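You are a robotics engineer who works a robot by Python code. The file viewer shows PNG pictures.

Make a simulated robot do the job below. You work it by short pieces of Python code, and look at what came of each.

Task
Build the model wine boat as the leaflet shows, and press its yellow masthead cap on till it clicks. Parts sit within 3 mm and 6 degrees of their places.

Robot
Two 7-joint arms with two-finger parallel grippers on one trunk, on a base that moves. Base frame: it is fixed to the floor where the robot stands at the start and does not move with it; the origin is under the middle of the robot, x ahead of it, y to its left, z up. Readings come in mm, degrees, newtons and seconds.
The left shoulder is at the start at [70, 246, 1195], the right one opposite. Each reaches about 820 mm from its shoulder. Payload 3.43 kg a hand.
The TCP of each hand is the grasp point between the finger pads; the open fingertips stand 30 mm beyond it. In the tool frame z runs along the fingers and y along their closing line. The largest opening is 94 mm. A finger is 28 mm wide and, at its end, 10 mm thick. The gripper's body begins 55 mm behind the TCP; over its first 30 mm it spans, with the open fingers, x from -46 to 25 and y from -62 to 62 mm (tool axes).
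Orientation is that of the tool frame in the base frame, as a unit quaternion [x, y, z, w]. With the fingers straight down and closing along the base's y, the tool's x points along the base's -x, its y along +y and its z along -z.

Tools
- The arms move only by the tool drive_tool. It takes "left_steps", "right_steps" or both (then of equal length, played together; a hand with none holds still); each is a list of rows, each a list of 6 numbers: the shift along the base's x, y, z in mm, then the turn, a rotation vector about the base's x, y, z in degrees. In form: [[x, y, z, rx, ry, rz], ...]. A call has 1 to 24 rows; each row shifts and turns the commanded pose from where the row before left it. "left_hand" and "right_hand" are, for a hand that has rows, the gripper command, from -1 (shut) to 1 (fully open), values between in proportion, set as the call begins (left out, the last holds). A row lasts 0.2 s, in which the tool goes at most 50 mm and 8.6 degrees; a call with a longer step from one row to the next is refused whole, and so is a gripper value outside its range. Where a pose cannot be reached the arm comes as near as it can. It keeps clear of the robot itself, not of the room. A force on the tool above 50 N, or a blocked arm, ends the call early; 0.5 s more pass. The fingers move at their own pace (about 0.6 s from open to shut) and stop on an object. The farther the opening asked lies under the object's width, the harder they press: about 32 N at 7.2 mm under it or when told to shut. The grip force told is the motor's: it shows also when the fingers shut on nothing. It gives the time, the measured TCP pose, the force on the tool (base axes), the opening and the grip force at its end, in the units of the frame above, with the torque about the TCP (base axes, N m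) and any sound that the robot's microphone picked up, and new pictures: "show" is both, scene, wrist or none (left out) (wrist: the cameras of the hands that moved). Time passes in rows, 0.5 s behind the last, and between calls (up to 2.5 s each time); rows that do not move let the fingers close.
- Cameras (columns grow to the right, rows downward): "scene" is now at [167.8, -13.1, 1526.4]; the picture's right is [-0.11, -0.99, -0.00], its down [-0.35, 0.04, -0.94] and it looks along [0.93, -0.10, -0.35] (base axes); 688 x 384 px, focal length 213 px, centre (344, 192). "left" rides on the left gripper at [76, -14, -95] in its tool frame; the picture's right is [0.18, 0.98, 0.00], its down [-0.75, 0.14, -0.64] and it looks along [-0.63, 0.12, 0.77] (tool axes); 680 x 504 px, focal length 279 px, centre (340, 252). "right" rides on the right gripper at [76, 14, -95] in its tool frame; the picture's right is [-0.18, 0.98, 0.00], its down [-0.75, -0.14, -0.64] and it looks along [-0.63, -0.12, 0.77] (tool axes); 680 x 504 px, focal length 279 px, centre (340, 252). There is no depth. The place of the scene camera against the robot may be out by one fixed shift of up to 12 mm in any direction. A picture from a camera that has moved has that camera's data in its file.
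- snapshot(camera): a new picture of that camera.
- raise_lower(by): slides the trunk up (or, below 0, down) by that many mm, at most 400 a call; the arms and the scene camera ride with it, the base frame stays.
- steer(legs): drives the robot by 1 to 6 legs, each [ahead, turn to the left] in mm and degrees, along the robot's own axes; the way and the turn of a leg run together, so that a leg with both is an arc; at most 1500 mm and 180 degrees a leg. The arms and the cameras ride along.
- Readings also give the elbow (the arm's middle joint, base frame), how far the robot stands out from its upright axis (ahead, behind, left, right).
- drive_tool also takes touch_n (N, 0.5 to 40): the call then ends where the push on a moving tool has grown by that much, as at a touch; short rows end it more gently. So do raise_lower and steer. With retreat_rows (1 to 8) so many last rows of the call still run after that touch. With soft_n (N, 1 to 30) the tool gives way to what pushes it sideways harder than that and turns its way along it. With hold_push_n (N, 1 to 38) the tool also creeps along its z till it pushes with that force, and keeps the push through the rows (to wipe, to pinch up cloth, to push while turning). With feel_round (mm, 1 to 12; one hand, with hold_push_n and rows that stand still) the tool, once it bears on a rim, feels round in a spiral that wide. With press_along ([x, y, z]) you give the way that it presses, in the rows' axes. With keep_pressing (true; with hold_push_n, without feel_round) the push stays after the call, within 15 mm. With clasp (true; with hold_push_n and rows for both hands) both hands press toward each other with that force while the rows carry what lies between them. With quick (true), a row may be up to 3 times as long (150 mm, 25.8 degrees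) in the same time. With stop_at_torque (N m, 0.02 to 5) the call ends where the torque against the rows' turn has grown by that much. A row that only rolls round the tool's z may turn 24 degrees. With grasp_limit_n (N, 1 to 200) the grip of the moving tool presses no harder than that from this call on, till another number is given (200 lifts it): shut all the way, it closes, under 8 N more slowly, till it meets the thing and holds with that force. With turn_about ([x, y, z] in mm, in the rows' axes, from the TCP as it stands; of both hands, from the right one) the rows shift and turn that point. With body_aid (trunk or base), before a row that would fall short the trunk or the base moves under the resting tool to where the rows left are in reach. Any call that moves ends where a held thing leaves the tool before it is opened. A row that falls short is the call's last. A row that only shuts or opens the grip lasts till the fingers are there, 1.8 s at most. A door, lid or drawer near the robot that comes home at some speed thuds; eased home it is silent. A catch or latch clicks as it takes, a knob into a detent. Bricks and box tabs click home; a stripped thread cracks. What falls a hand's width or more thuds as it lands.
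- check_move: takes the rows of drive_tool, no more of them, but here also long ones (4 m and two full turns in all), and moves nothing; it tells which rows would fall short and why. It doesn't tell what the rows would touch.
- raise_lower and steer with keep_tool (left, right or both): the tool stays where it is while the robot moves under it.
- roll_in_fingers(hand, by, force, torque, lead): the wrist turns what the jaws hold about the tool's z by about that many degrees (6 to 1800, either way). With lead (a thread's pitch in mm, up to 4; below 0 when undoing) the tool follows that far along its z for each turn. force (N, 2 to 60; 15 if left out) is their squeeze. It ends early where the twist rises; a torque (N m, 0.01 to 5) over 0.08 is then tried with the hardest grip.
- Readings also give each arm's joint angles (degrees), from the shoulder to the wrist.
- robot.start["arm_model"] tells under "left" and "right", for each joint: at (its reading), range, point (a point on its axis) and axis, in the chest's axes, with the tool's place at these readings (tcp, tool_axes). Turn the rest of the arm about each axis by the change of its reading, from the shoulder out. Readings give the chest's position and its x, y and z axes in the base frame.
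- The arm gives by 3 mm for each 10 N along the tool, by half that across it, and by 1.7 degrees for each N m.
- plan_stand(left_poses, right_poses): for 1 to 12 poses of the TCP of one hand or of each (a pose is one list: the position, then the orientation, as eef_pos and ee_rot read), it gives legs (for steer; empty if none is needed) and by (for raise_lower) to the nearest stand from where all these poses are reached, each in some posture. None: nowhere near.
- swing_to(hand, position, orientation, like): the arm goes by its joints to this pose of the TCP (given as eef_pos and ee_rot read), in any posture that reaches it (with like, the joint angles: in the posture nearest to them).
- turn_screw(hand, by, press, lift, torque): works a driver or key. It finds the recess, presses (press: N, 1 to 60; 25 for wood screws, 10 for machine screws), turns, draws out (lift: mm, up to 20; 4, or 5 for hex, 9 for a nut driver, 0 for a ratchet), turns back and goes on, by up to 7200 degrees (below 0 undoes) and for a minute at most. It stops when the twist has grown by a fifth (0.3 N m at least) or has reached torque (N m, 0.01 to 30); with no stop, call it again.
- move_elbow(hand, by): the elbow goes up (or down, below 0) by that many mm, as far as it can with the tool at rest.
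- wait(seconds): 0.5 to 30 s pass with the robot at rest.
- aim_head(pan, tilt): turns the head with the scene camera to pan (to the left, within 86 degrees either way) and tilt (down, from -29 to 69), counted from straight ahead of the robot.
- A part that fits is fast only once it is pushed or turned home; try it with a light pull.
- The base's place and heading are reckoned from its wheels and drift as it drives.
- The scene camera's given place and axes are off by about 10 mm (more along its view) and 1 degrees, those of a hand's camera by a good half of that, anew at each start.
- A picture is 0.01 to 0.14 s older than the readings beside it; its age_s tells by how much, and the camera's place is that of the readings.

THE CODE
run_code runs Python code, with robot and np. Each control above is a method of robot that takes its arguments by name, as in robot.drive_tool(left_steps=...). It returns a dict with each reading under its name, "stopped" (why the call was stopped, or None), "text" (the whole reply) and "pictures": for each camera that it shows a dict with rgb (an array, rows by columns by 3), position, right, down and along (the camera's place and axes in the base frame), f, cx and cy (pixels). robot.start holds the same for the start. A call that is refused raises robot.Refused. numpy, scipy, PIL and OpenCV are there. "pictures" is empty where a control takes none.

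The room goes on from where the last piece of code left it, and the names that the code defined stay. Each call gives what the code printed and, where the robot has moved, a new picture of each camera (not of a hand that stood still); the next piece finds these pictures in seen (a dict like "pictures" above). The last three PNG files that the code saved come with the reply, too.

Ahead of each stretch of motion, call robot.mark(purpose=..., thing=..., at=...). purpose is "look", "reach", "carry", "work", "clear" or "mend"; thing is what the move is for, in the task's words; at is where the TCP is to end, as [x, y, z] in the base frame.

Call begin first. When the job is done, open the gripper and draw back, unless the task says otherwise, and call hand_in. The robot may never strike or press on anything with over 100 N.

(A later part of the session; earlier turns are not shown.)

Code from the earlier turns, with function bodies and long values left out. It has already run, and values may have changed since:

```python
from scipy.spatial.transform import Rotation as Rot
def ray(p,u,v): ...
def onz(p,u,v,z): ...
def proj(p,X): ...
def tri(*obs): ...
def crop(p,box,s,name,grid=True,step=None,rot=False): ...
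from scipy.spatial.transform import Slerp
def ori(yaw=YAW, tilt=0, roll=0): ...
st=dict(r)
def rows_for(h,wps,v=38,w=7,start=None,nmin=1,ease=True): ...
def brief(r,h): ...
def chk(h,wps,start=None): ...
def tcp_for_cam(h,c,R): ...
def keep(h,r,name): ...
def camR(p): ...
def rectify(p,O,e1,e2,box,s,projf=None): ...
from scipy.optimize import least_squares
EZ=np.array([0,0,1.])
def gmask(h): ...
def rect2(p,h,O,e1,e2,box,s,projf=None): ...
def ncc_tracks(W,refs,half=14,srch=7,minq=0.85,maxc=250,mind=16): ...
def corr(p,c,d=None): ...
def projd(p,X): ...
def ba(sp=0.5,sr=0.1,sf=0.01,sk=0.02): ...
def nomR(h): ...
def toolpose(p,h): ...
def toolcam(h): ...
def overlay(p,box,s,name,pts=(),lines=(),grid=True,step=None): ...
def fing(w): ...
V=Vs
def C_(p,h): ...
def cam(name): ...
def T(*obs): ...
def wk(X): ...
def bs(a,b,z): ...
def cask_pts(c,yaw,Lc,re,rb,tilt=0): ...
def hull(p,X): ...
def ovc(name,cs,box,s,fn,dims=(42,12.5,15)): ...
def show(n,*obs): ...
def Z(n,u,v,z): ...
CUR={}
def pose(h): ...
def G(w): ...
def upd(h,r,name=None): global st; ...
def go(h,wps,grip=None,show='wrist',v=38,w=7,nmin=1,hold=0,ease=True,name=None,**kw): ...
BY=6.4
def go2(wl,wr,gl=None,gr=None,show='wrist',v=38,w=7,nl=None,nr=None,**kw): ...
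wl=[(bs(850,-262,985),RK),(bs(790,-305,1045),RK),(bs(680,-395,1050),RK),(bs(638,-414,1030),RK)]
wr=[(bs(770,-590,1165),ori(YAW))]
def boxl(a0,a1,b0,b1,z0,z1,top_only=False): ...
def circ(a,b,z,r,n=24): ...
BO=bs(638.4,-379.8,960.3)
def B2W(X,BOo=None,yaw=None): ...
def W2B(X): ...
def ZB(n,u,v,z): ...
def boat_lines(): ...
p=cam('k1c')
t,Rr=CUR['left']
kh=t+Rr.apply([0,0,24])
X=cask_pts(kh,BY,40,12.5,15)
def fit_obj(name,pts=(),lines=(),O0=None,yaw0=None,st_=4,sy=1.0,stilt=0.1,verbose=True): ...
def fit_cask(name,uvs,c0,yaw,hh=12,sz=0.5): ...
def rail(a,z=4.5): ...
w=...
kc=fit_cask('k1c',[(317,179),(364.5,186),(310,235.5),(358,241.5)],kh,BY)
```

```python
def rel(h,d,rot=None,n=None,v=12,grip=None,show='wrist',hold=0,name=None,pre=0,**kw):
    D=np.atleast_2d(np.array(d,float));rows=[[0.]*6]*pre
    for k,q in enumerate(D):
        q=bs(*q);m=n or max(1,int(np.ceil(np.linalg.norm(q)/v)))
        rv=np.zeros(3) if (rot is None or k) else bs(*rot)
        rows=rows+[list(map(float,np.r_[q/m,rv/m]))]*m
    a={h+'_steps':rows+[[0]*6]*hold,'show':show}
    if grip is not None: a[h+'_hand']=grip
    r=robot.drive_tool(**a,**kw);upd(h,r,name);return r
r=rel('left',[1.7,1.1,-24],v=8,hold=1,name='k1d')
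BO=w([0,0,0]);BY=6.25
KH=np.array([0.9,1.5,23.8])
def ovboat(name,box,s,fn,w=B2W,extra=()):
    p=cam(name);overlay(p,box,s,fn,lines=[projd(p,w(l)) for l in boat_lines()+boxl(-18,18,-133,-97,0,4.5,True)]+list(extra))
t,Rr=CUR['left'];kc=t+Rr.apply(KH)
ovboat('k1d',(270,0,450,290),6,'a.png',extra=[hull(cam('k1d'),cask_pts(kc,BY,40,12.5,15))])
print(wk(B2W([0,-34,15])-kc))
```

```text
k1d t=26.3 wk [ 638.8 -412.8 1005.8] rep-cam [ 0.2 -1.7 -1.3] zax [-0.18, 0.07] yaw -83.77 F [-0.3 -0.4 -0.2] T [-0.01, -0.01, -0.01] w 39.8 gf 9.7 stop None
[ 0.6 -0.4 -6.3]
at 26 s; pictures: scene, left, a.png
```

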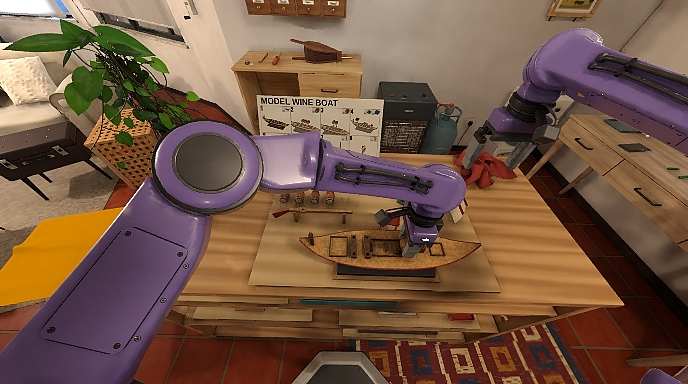

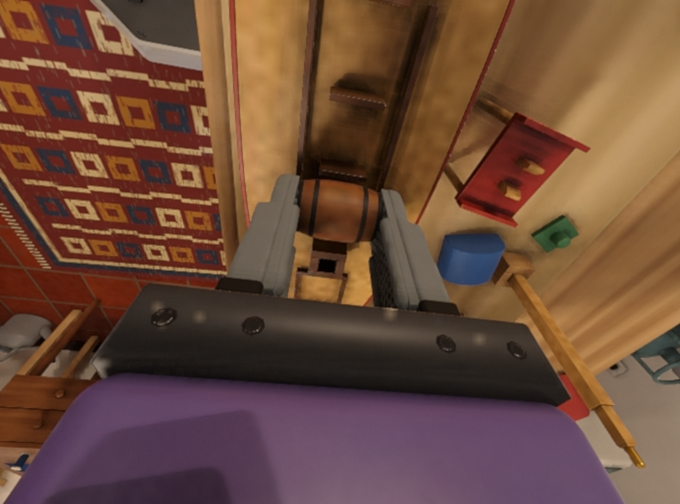

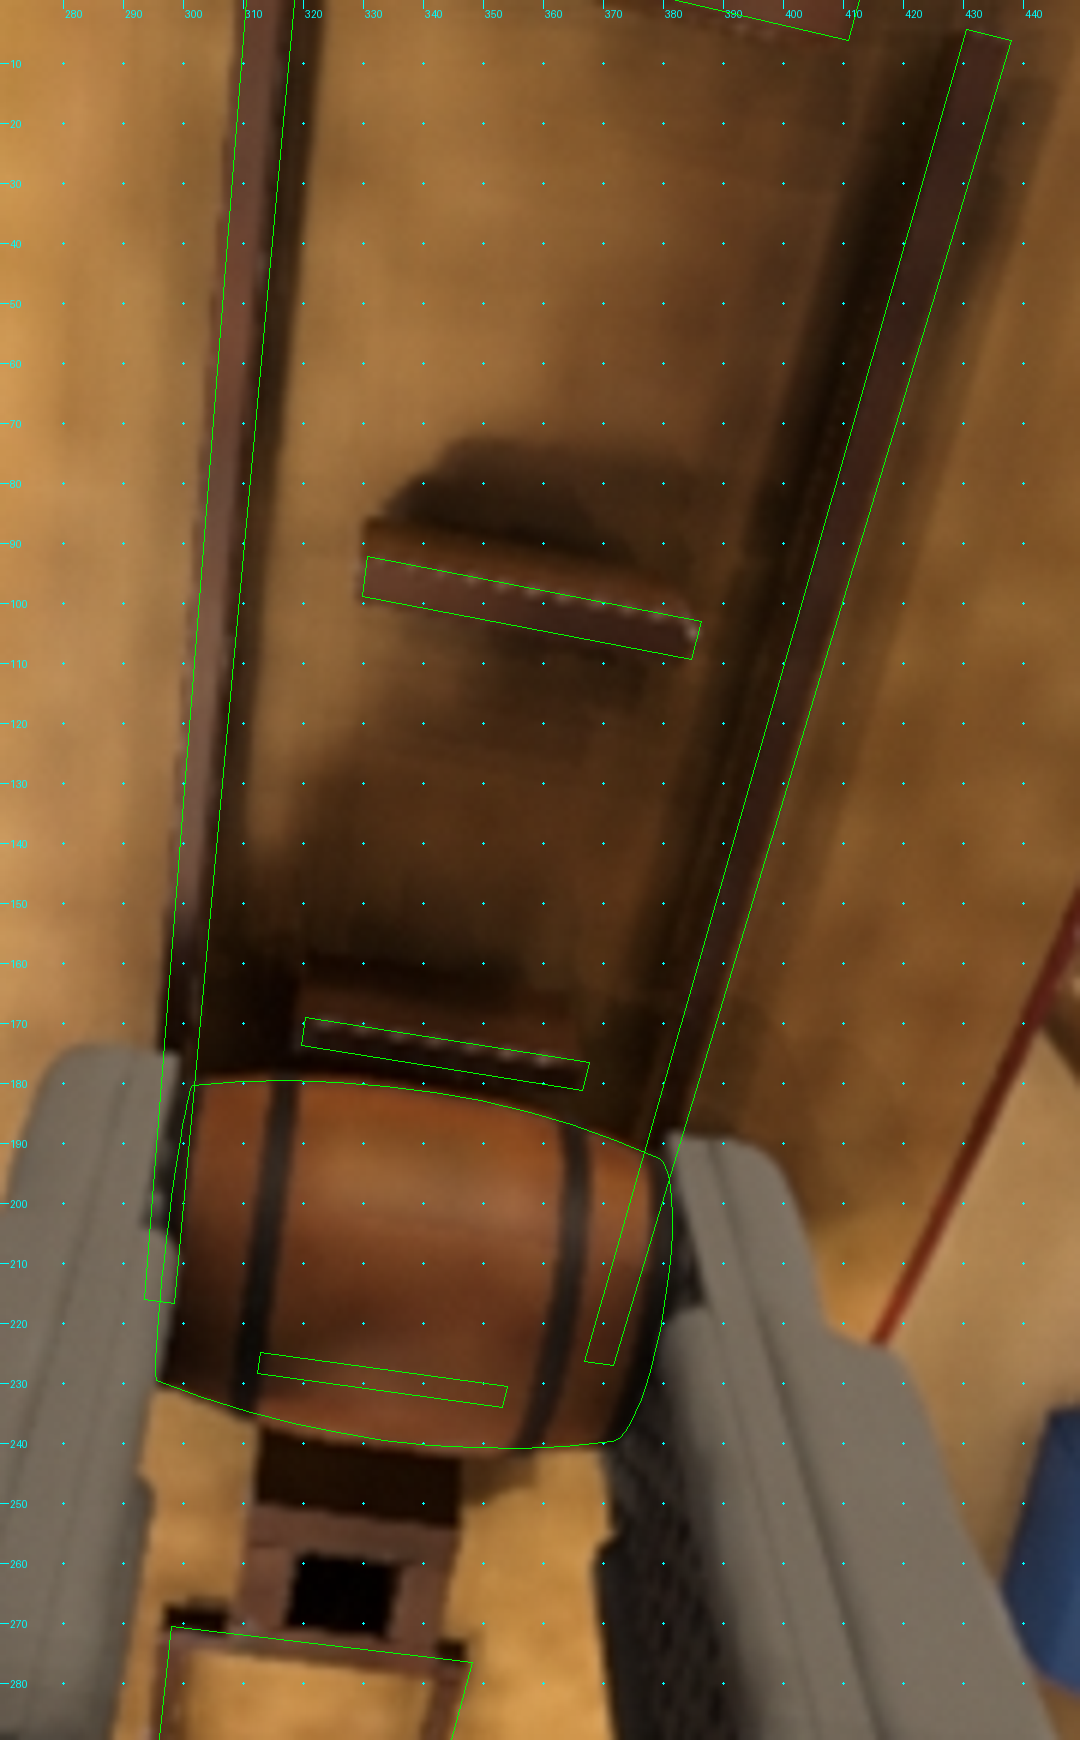

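```python
r=rel('left',[[0.1,-0.5,-2],[0,0,-6]],v=1.6,touch_n=2.5,name='k1e')
t,Rr=CUR['left'];kc=t+Rr.apply(KH);print(wk(B2W([0,-34,15])-kc))
ovboat('k1e',(270,60,450,290),5,'a.png',extra=[hull(cam('k1e'),cask_pts(kc,BY,40,12.5,15))])
```

```text
k1e t=28.4 wk [ 638.8 -412.9  997.9] rep-cam [ 1.2 -2.6  0. ] zax [-0.09, -0.01] yaw -83.82 F [ 0.2 -0.3 -0.6] T [0.02, 0.0, -0.01] w 39.8 gf 9.6 stop stopped in row 6 (left hand): the force on the tool changed by as much as was asked; the commanded pose now lies on the row's line, as far along as the tool got
    stopped in row 6 (left hand): the force on the tool changed by as much as was asked; the commanded pose now lies on the row's line, as far along as the tool got
[ 0.4 -0.2  1.5]
at 28 s; pictures: scene, left, a.png
```

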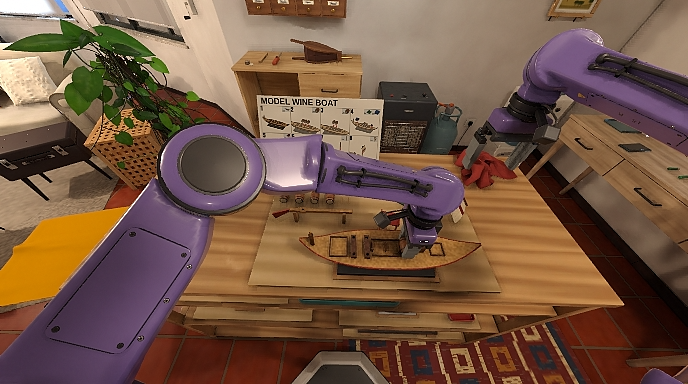

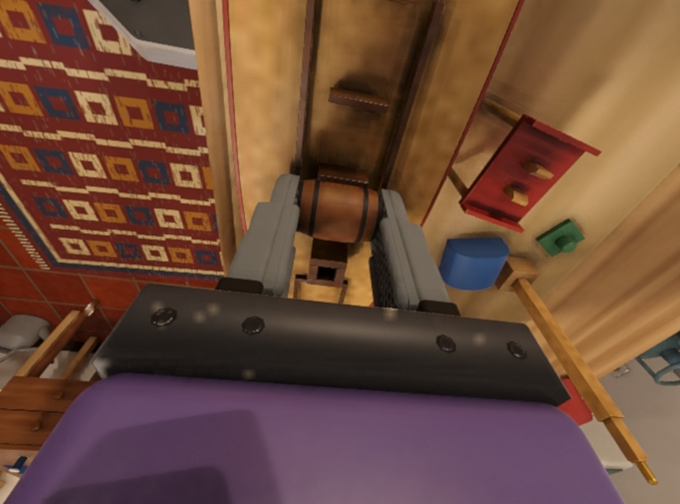

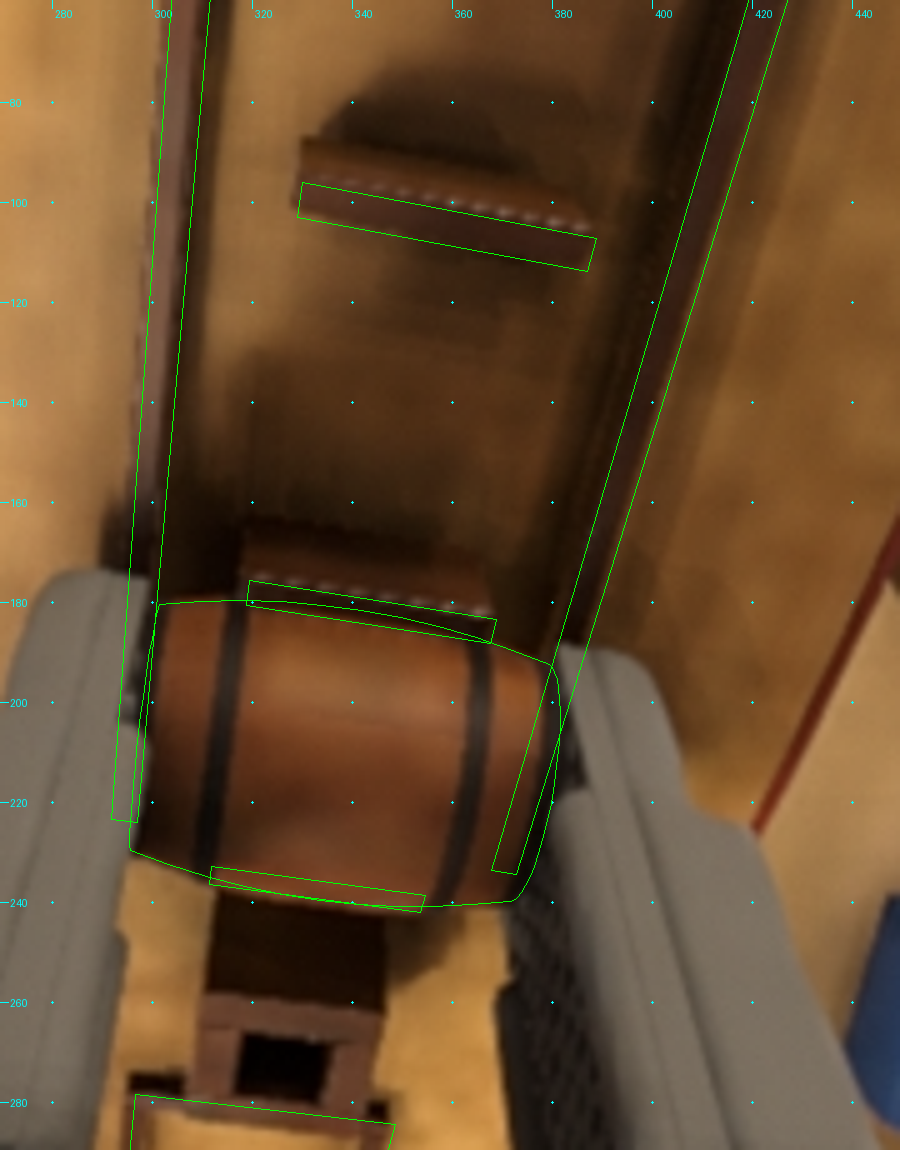

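```python
def travel(h,dst,zc,R=None,lift=30,**kw):
    """up, over and down to dst (work coords)"""
    s=wk(CUR[h][0]);d=np.array(dst,float);R=R or CUR[h][1]
    m1=s+(d-s)*0.2;m2=s+(d-s)*0.8;m1[2]=m2[2]=zc
    wps=[(bs(s[0],s[1],min(zc,s[2]+lift)),CUR[h][1]),(bs(*m1),Slerp([0,1],Rot.concatenate([CUR[h][1],R]))(0.2)),(bs(*m2),R),(bs(d[0],d[1],min(zc-5,d[2]+50)),R),(bs(*d),R)]
    return wps
robot.mark(purpose="clear",thing="first cask",at=list(CUR['left'][0]+30*EZ))
r=go('left',[],grip=G(60),hold=1,name='k1f')
RK=ori(BY-90)
k2=np.array([851.2,-206.8,905.5])
dst=k2+[-2,0,24]
robot.mark(purpose="reach",thing="second cask",at=list(bs(*dst)))
r=go('left',travel('left',dst,1040,RK),v=40,hold=1,name='k2a')
crop(V['k1f'][0],(270,130,420,290),5,'a.png')
t,Rr=CUR['left']
overlay(cam('k2a'),(240,140,440,280),6,'b.png',lines=[hull(cam('k2a'),cask_pts(t+Rr.apply(KH),BY,40,12.5,15))])
```

```text
k1f t=29.4 wk [ 638.9 -414.5  999.9] rep-cam [-0.8 -0.4 -0.7] zax [-0.12, 0.12] yaw -83.33 F [-0.  -0.3 -0.6] T [-0.01, -0.02, 0.01] w 59.6 gf 0.1 stop None
k2a t=32.3 wk [ 849.6 -206.6  926.5] rep-cam [ 0.7 -1.6  0.5] zax [-0.05, 0.09] yaw -83.88 F [ 0.5 -0.5  0.1] T [0.03, 0.01, 0.01] w 59.6 gf 0.0 stop None
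at 32 s; pictures: scene, left, a.png, b.png
```

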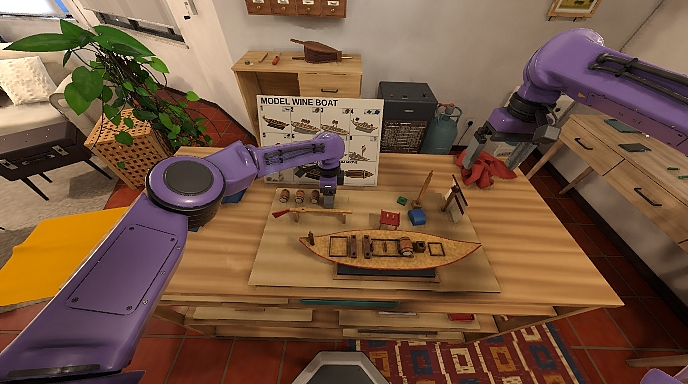

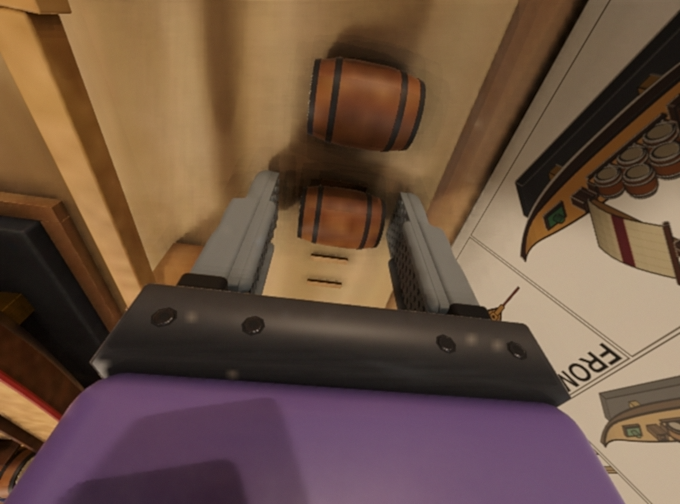

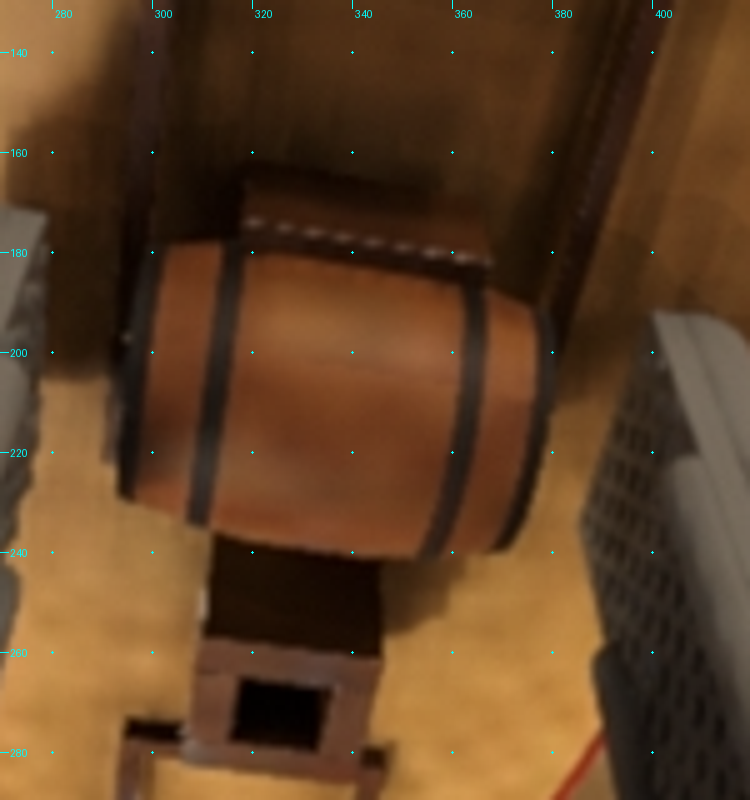

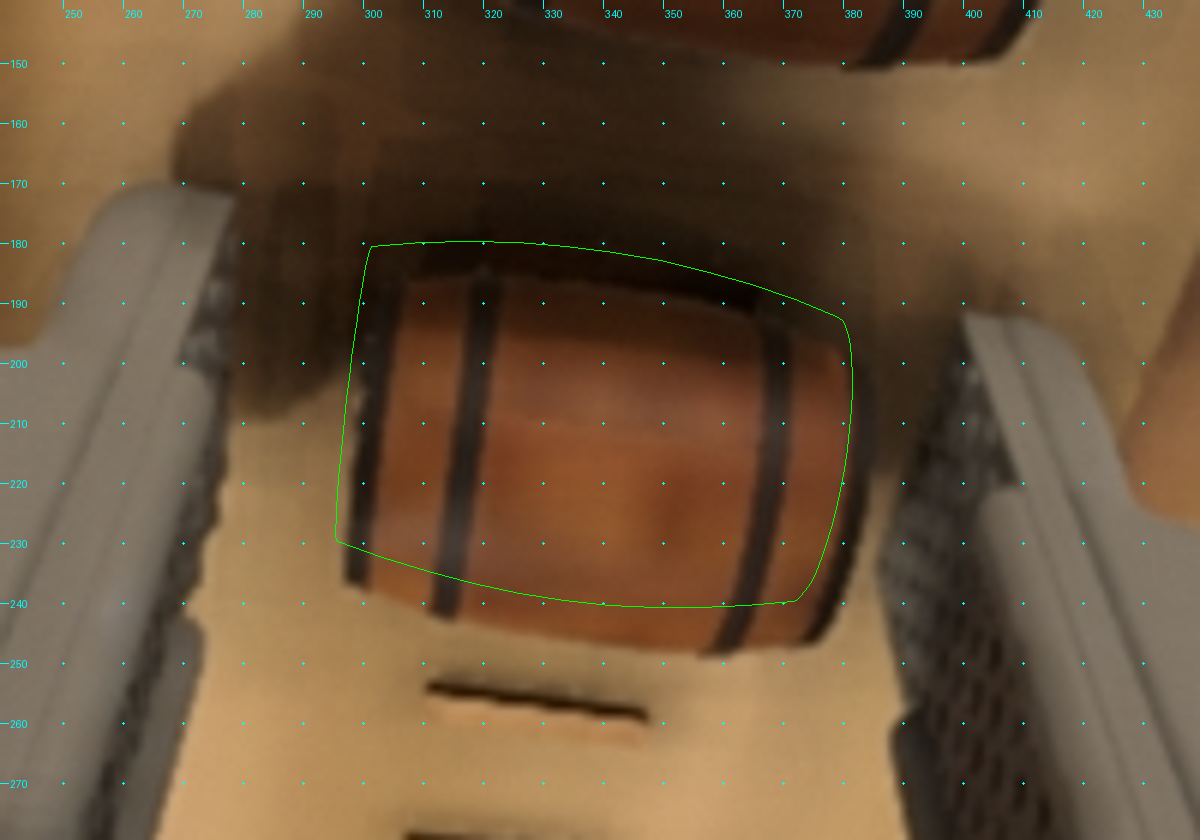

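```python
r=rel('left',[1.3,-1.5,3],n=1,grip=-1,hold=5,name='k2b')
def carry_cask(b,zseat,name,above=12,zc=1048):
    t,Rr=CUR['left']
    dst=wk(B2W([0,b,zseat+above])-RK.apply(KH))
    robot.mark(purpose="carry",thing="cask",at=list(bs(*dst)-above*EZ))
    r=go('left',travel('left',dst,zc,RK,lift=50),v=38,hold=1,name=name)
    t,Rr=CUR['left'];kc=t+Rr.apply(KH)
    ovboat(name,(270,0,450,290),6,'a.png',extra=[hull(cam(name),cask_pts(kc,BY,40,12.5,15))])
    print('to go by readings',wk(B2W([0,b,zseat])-kc))
if 37<st['left_gripper_width']<42 and st['left_finger_force']>5: carry_cask(0,15,'k2c')
```

```text
k2b t=34.1 wk [ 850.  -208.4  931. ] rep-cam [ 0.4 -1.2 -0.8] zax [0.02, 0.13] yaw -83.96 F [-0.3 -0.4  0.3] T [0.04, 0.0, 0.01] w 39.7 gf 9.4 stop None
k2c t=37.2 wk [ 640.2 -378.8 1009.9] rep-cam [-0.6 -1.2  1.2] zax [0.13, -0.1] yaw -83.9 F [-0.1  0.1 -0.3] T [-0.02, 0.0, 0.01] w 39.7 gf 9.5 stop None
to go by readings [ -0.7  -0.3 -10.5]
at 37 s; pictures: scene, left, a.png
```

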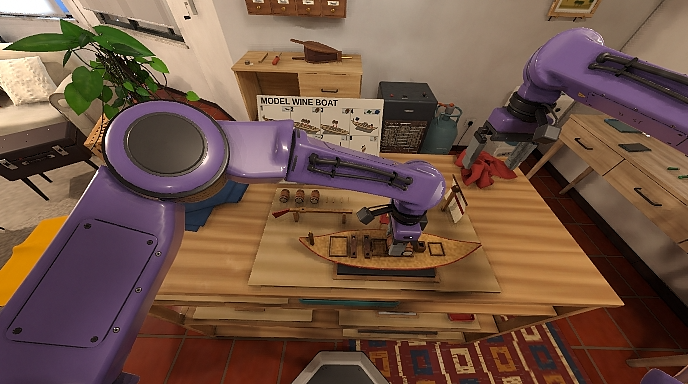

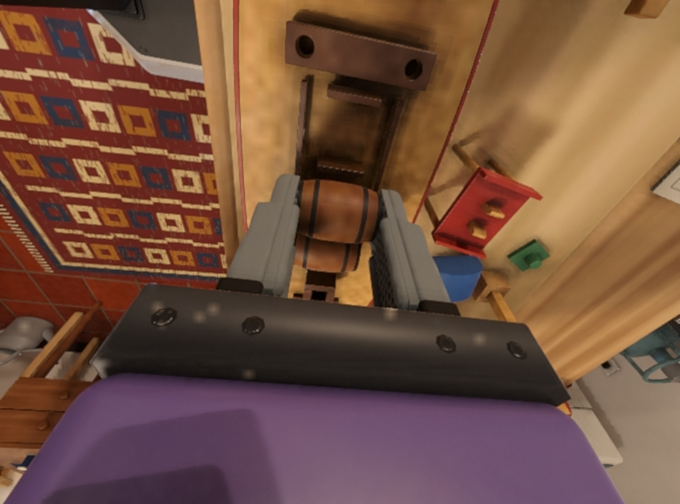

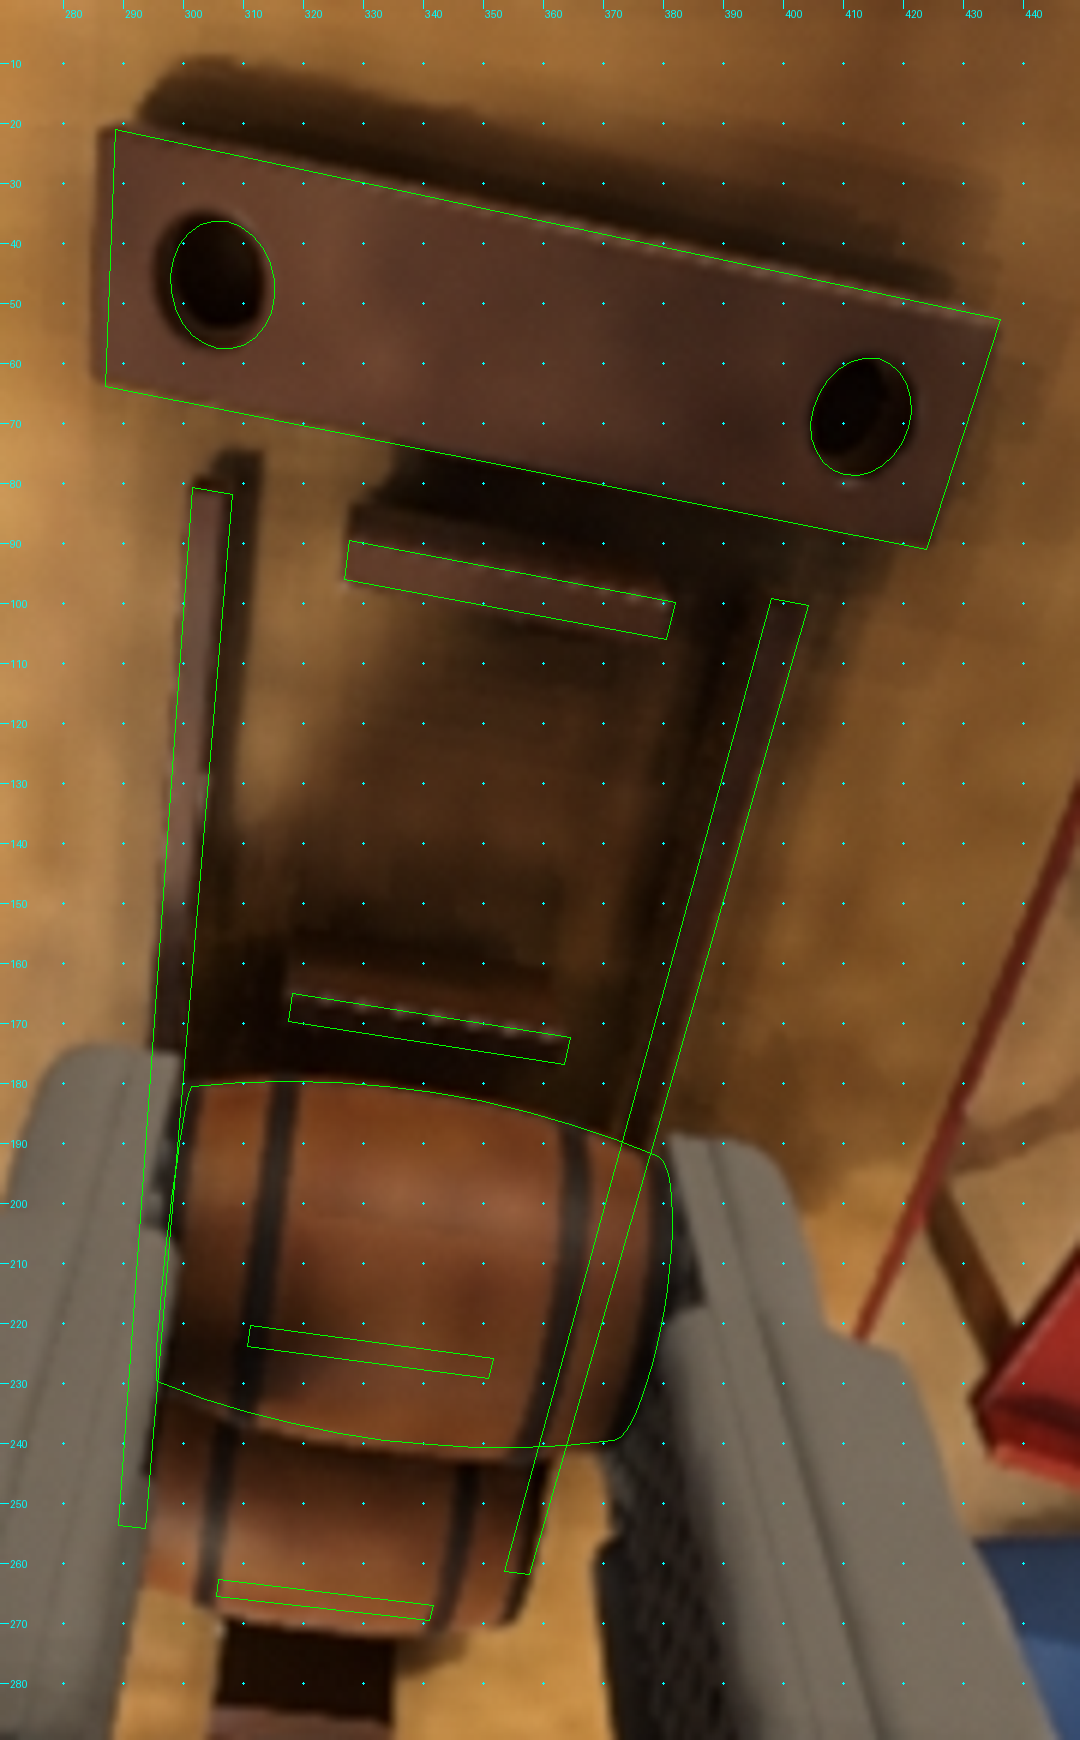

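```python
def seat_cask(d,b,zseat,name):
    r=rel('left',[[d[0],d[1],-4],[0,0,d[2]+4-2.5]],v=2.2,touch_n=2.5,name=name)
    t,Rr=CUR['left'];kc=t+Rr.apply(KH);e=wk(B2W([0,b,zseat])-kc);print('left to go',e)
    ovboat(name,(270,60,450,290),5,'a.png',extra=[hull(cam(name),cask_pts(kc,BY,40,12.5,15))]);return e
e=seat_cask([-1.0,0.3,-10.5],0,15,'k2d')
```

```text
k2d t=39.3 wk [ 637.8 -378.2 1002.1] rep-cam [ 0.7 -1.7 -0.4] zax [0.23, -0.24] yaw -83.88 F [-0.1 -1.9  0.8] T [-0.03, 0.0, -0.02] w 39.7 gf 9.6 stop stopped in row 7 (left hand): the force on the tool changed by as much as was asked; the commanded pose now lies on the row's line, as far along as the tool got
    stopped in row 7 (left hand): the force on the tool changed by as much as was asked; the commanded pose now lies on the row's line, as far along as the tool got
left to go [ 1.6 -0.8 -2.7]
at 39 s; pictures: scene, left, a.png
```

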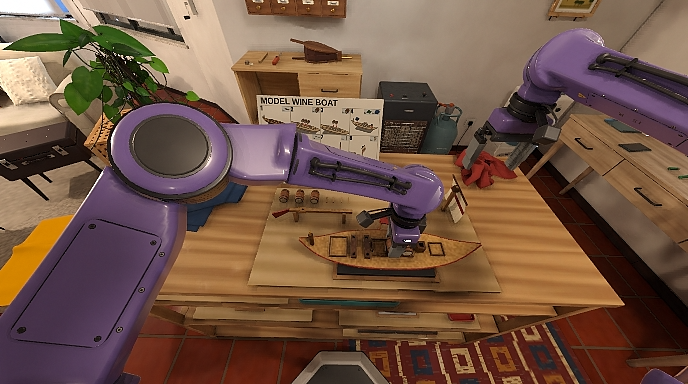

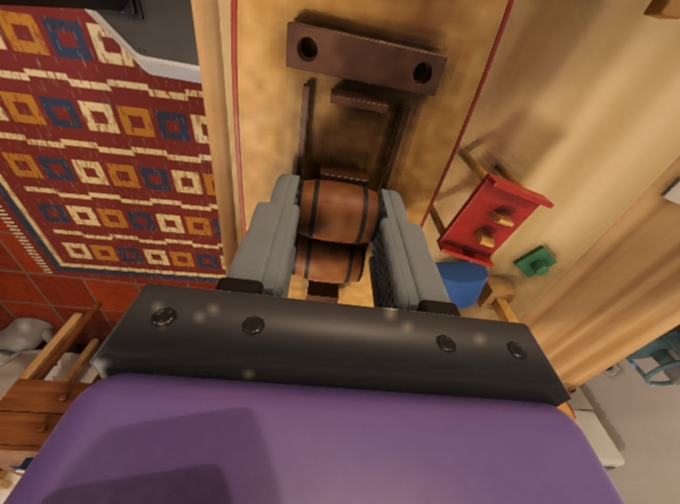

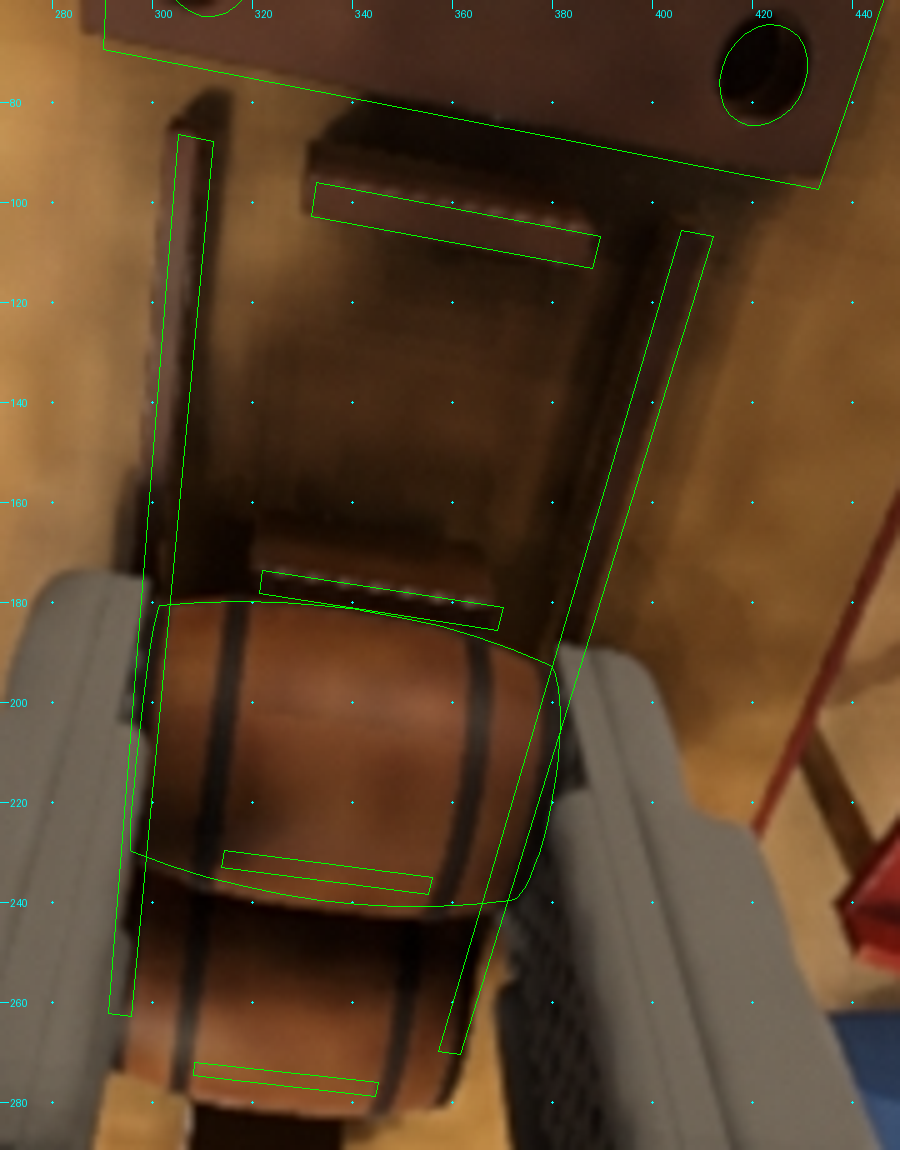

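```python
r=rel('left',[[0.9,-0.7,-0.3],[0,0,-4.5]],v=1.3,touch_n=3.5,hold=0,name='k2e')
t,Rr=CUR['left'];kc=t+Rr.apply(KH);e=wk(B2W([0,0,15])-kc);print('left to go',e)
ovboat('k2e',(270,60,450,290),5,'a.png',extra=[hull(cam('k2e'),cask_pts(kc,BY,40,12.5,15))])
```

```text
k2e t=41.5 wk [ 639.  -379.8  997.9] rep-cam [-0.4 -1.  -0.6] zax [0.02, -0.22] yaw -84.0 F [ 0.2 -0.3  0.2] T [-0.01, 0.0, -0.02] w 39.7 gf 9.3 stop stopped in row 5 (left hand): the force on the tool changed by as much as was asked; the commanded pose now lies on the row's line, as far along as the tool got
    stopped in row 5 (left hand): the force on the tool changed by as much as was asked; the commanded pose now lies on the row's line, as far along as the tool got
left to go [0.6 0.8 1.5]
at 41 s; pictures: scene, left, a.png
```

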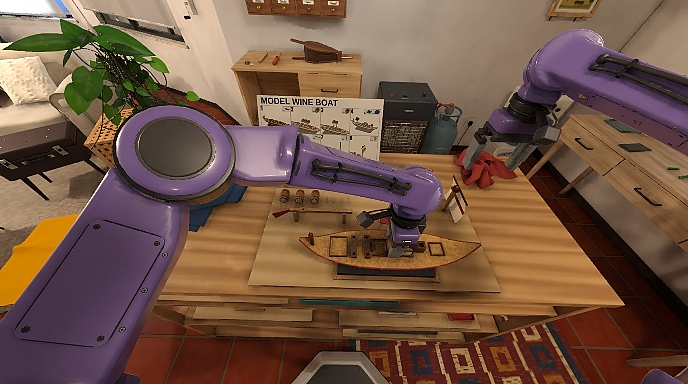

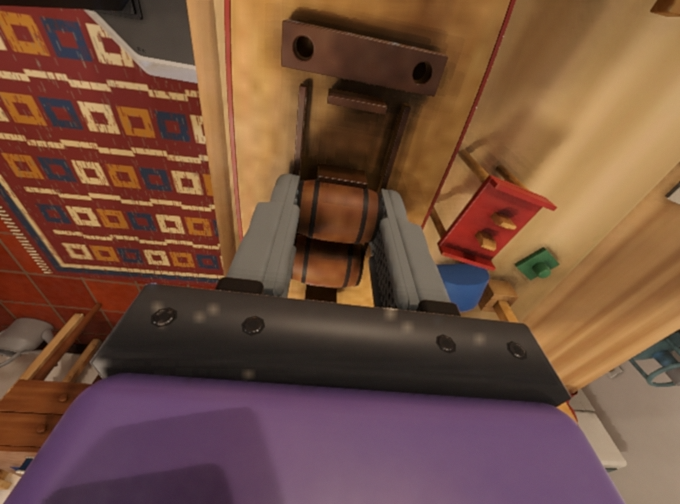

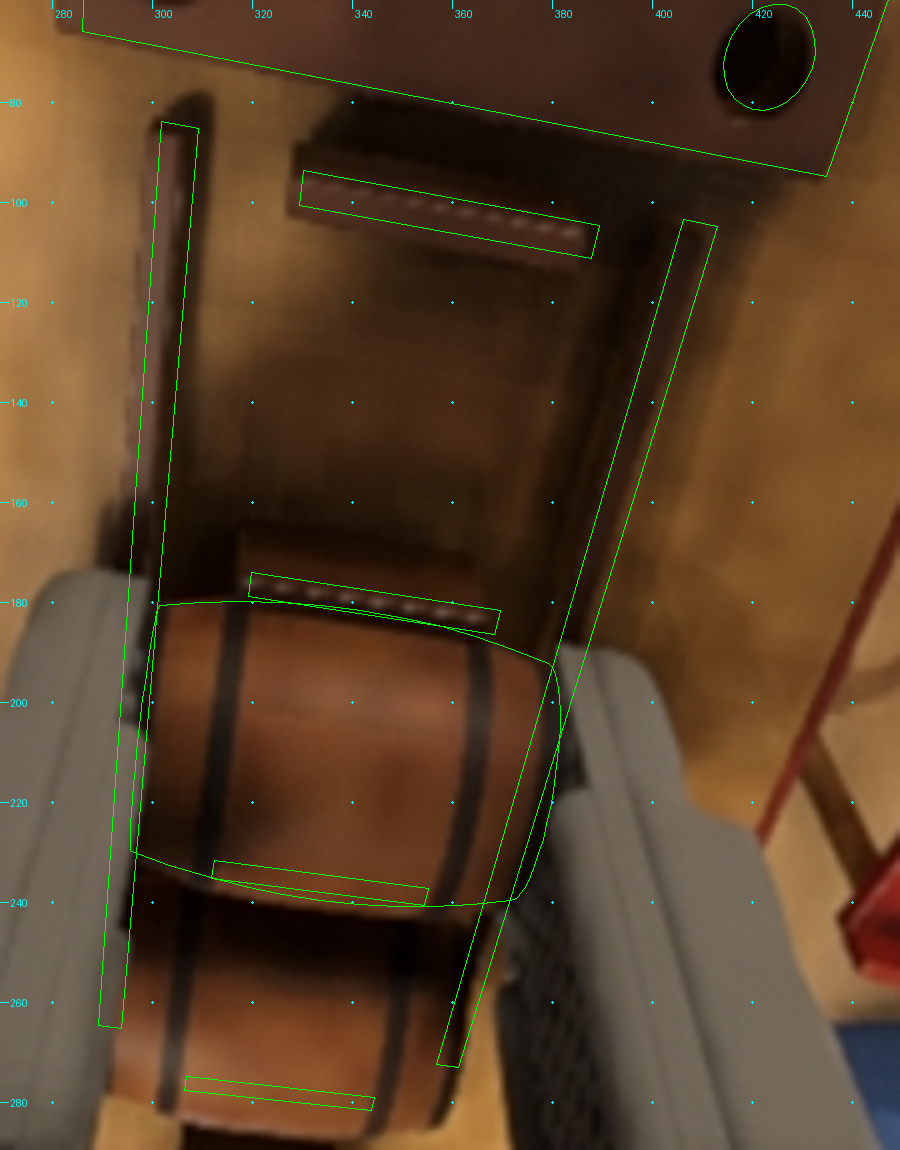

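```python
X,e=T(('L1',390.3,172),('R1',627,203));print('cap approx',wk(X),e)
BIAS={'left':bs(0,-1.2,0),'right':bs(0,0,1.0)}
def avg(h,*names):
    P=[]
    for n in names:
        p=V[n][0];P+=[toolpose(p,h)[0],p['tcp']-BIAS[h]]
    CUR[h]=(np.mean(P,0),CUR[h][1]);print('avg',wk(CUR[h][0]))
def next_cask(k,prev,name,zc=1042,wopen=60):
    robot.mark(purpose="clear",thing="cask",at=list(CUR['left'][0]+30*EZ))
    r=go('left',[],grip=G(wopen),hold=1,name=name+'o');avg('left',prev,name+'o')
    dst=np.array(k)+[-0.8,-1.2,25.7]
    robot.mark(purpose="reach",thing="next cask",at=list(bs(*dst)))
    r=go('left',travel('left',dst,zc,RK),v=40,hold=1,name=name)
    crop(V[name+'o'][0],(270,130,420,290),5,'a.png')
    t,Rr=CUR['left']
    overlay(cam(name),(240,140,440,280),6,'b.png',lines=[hull(cam(name),cask_pts(t+Rr.apply(KH),BY,40,12.5,15))])
next_cask([850.8,-154.5,905.5],'k2e','k3a')
```

```text
cap approx [ 802.8 -108.8  890.6] [0.3, 0.3]
k3ao t=42.0 wk [ 639.4 -377.8  997.9] rep-cam [ 1.6 -2.5  0.1] zax [0.07, -0.3] yaw -84.01 F [-0.2 -0.9 -0.1] T [-0.01, 0.03, 0.0] w 59.6 gf 0.0 stop None
avg [ 639.5 -379.1  997.8]
k3a t=45.8 wk [ 850.2 -155.3  932.5] rep-cam [ 0.7 -1.2 -1.6] zax [0.04, 0.25] yaw -83.63 F [-0.   0.7  0.1] T [0.01, -0.04, 0.01] w 59.6 gf 0.1 stop None
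at 46 s; pictures: scene, left, a.png, b.png
```

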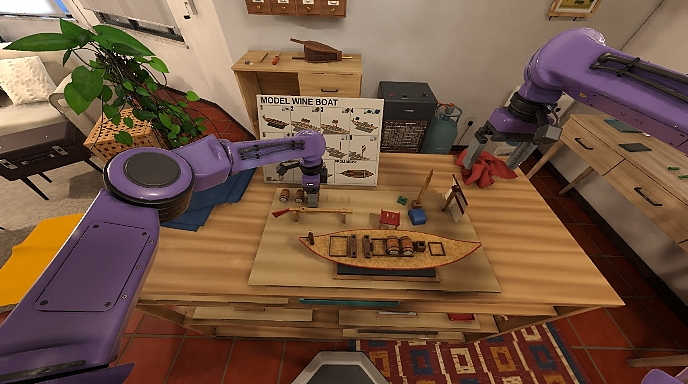

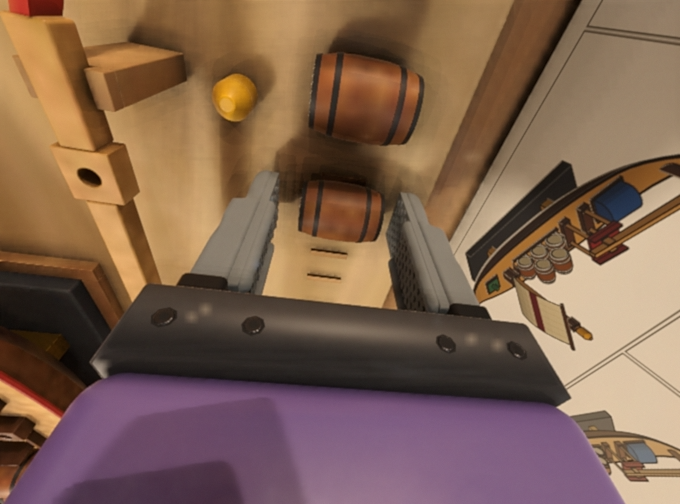

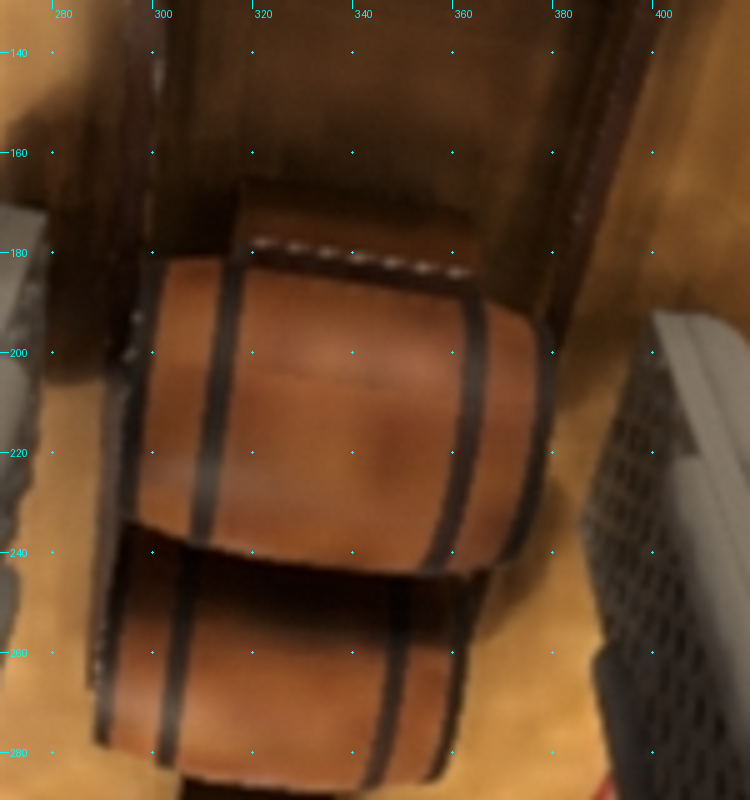

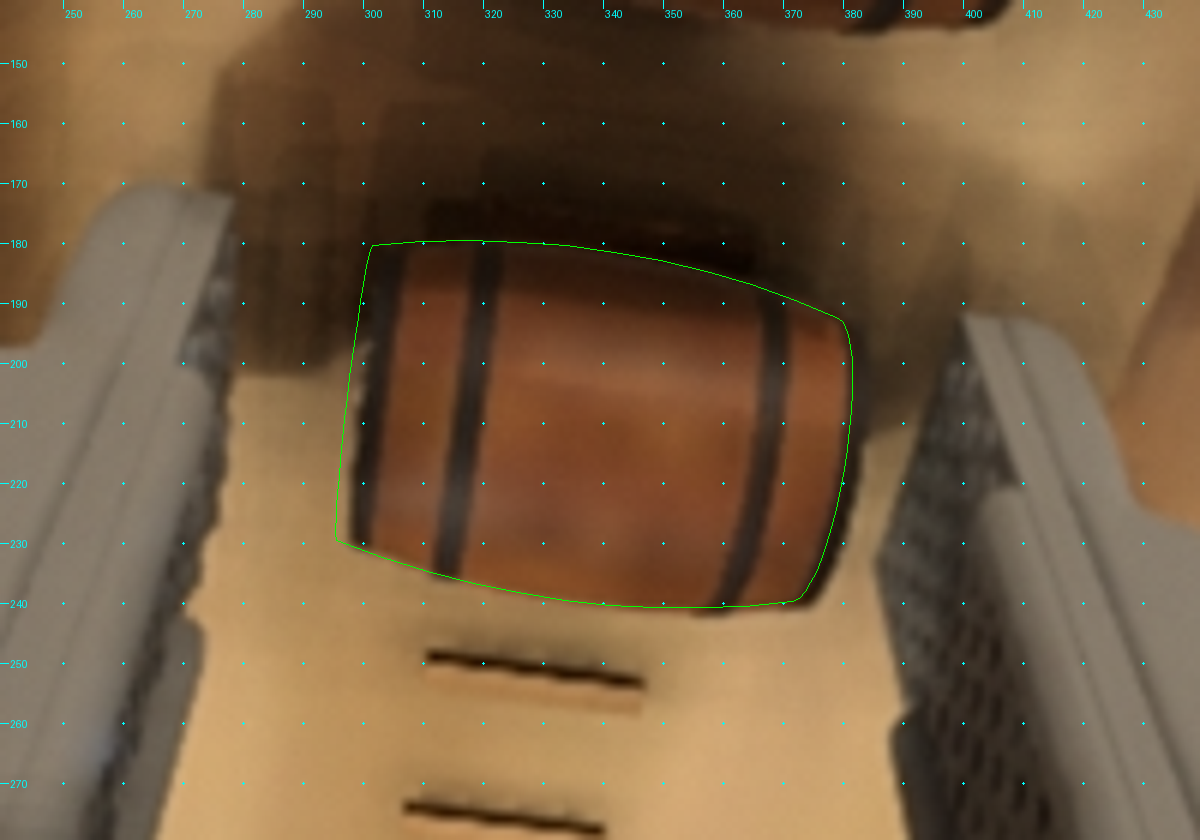

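```python
r=rel('left',[1.3,0,0],n=1,grip=-1,hold=5,name='k3b');avg('left','k3b')
if 37<st['left_gripper_width']<42 and st['left_finger_force']>5: carry_cask(34,15,'k3c',above=10)
```

```text
k3b t=47.6 wk [ 849.8 -155.9  930.9] rep-cam [1.6 0.3 1.3] zax [0.07, 0.39] yaw -83.6 F [ 0.4 -0.2 -0.4] T [-0.03, -0.01, 0.01] w 39.8 gf 9.8 stop None
avg [ 850.7 -155.2  931.5]
k3c t=51.4 wk [ 640.6 -344.4 1009.5] rep-cam [ 0.9 -0.2 -0.1] zax [-0.09, -0.12] yaw -83.58 F [-0.6  0.3  0.5] T [0.01, 0.02, 0.01] w 39.8 gf 9.5 stop None
to go by readings [ -0.7  -0.6 -10.1]
at 51 s; pictures: scene, left, a.png
```

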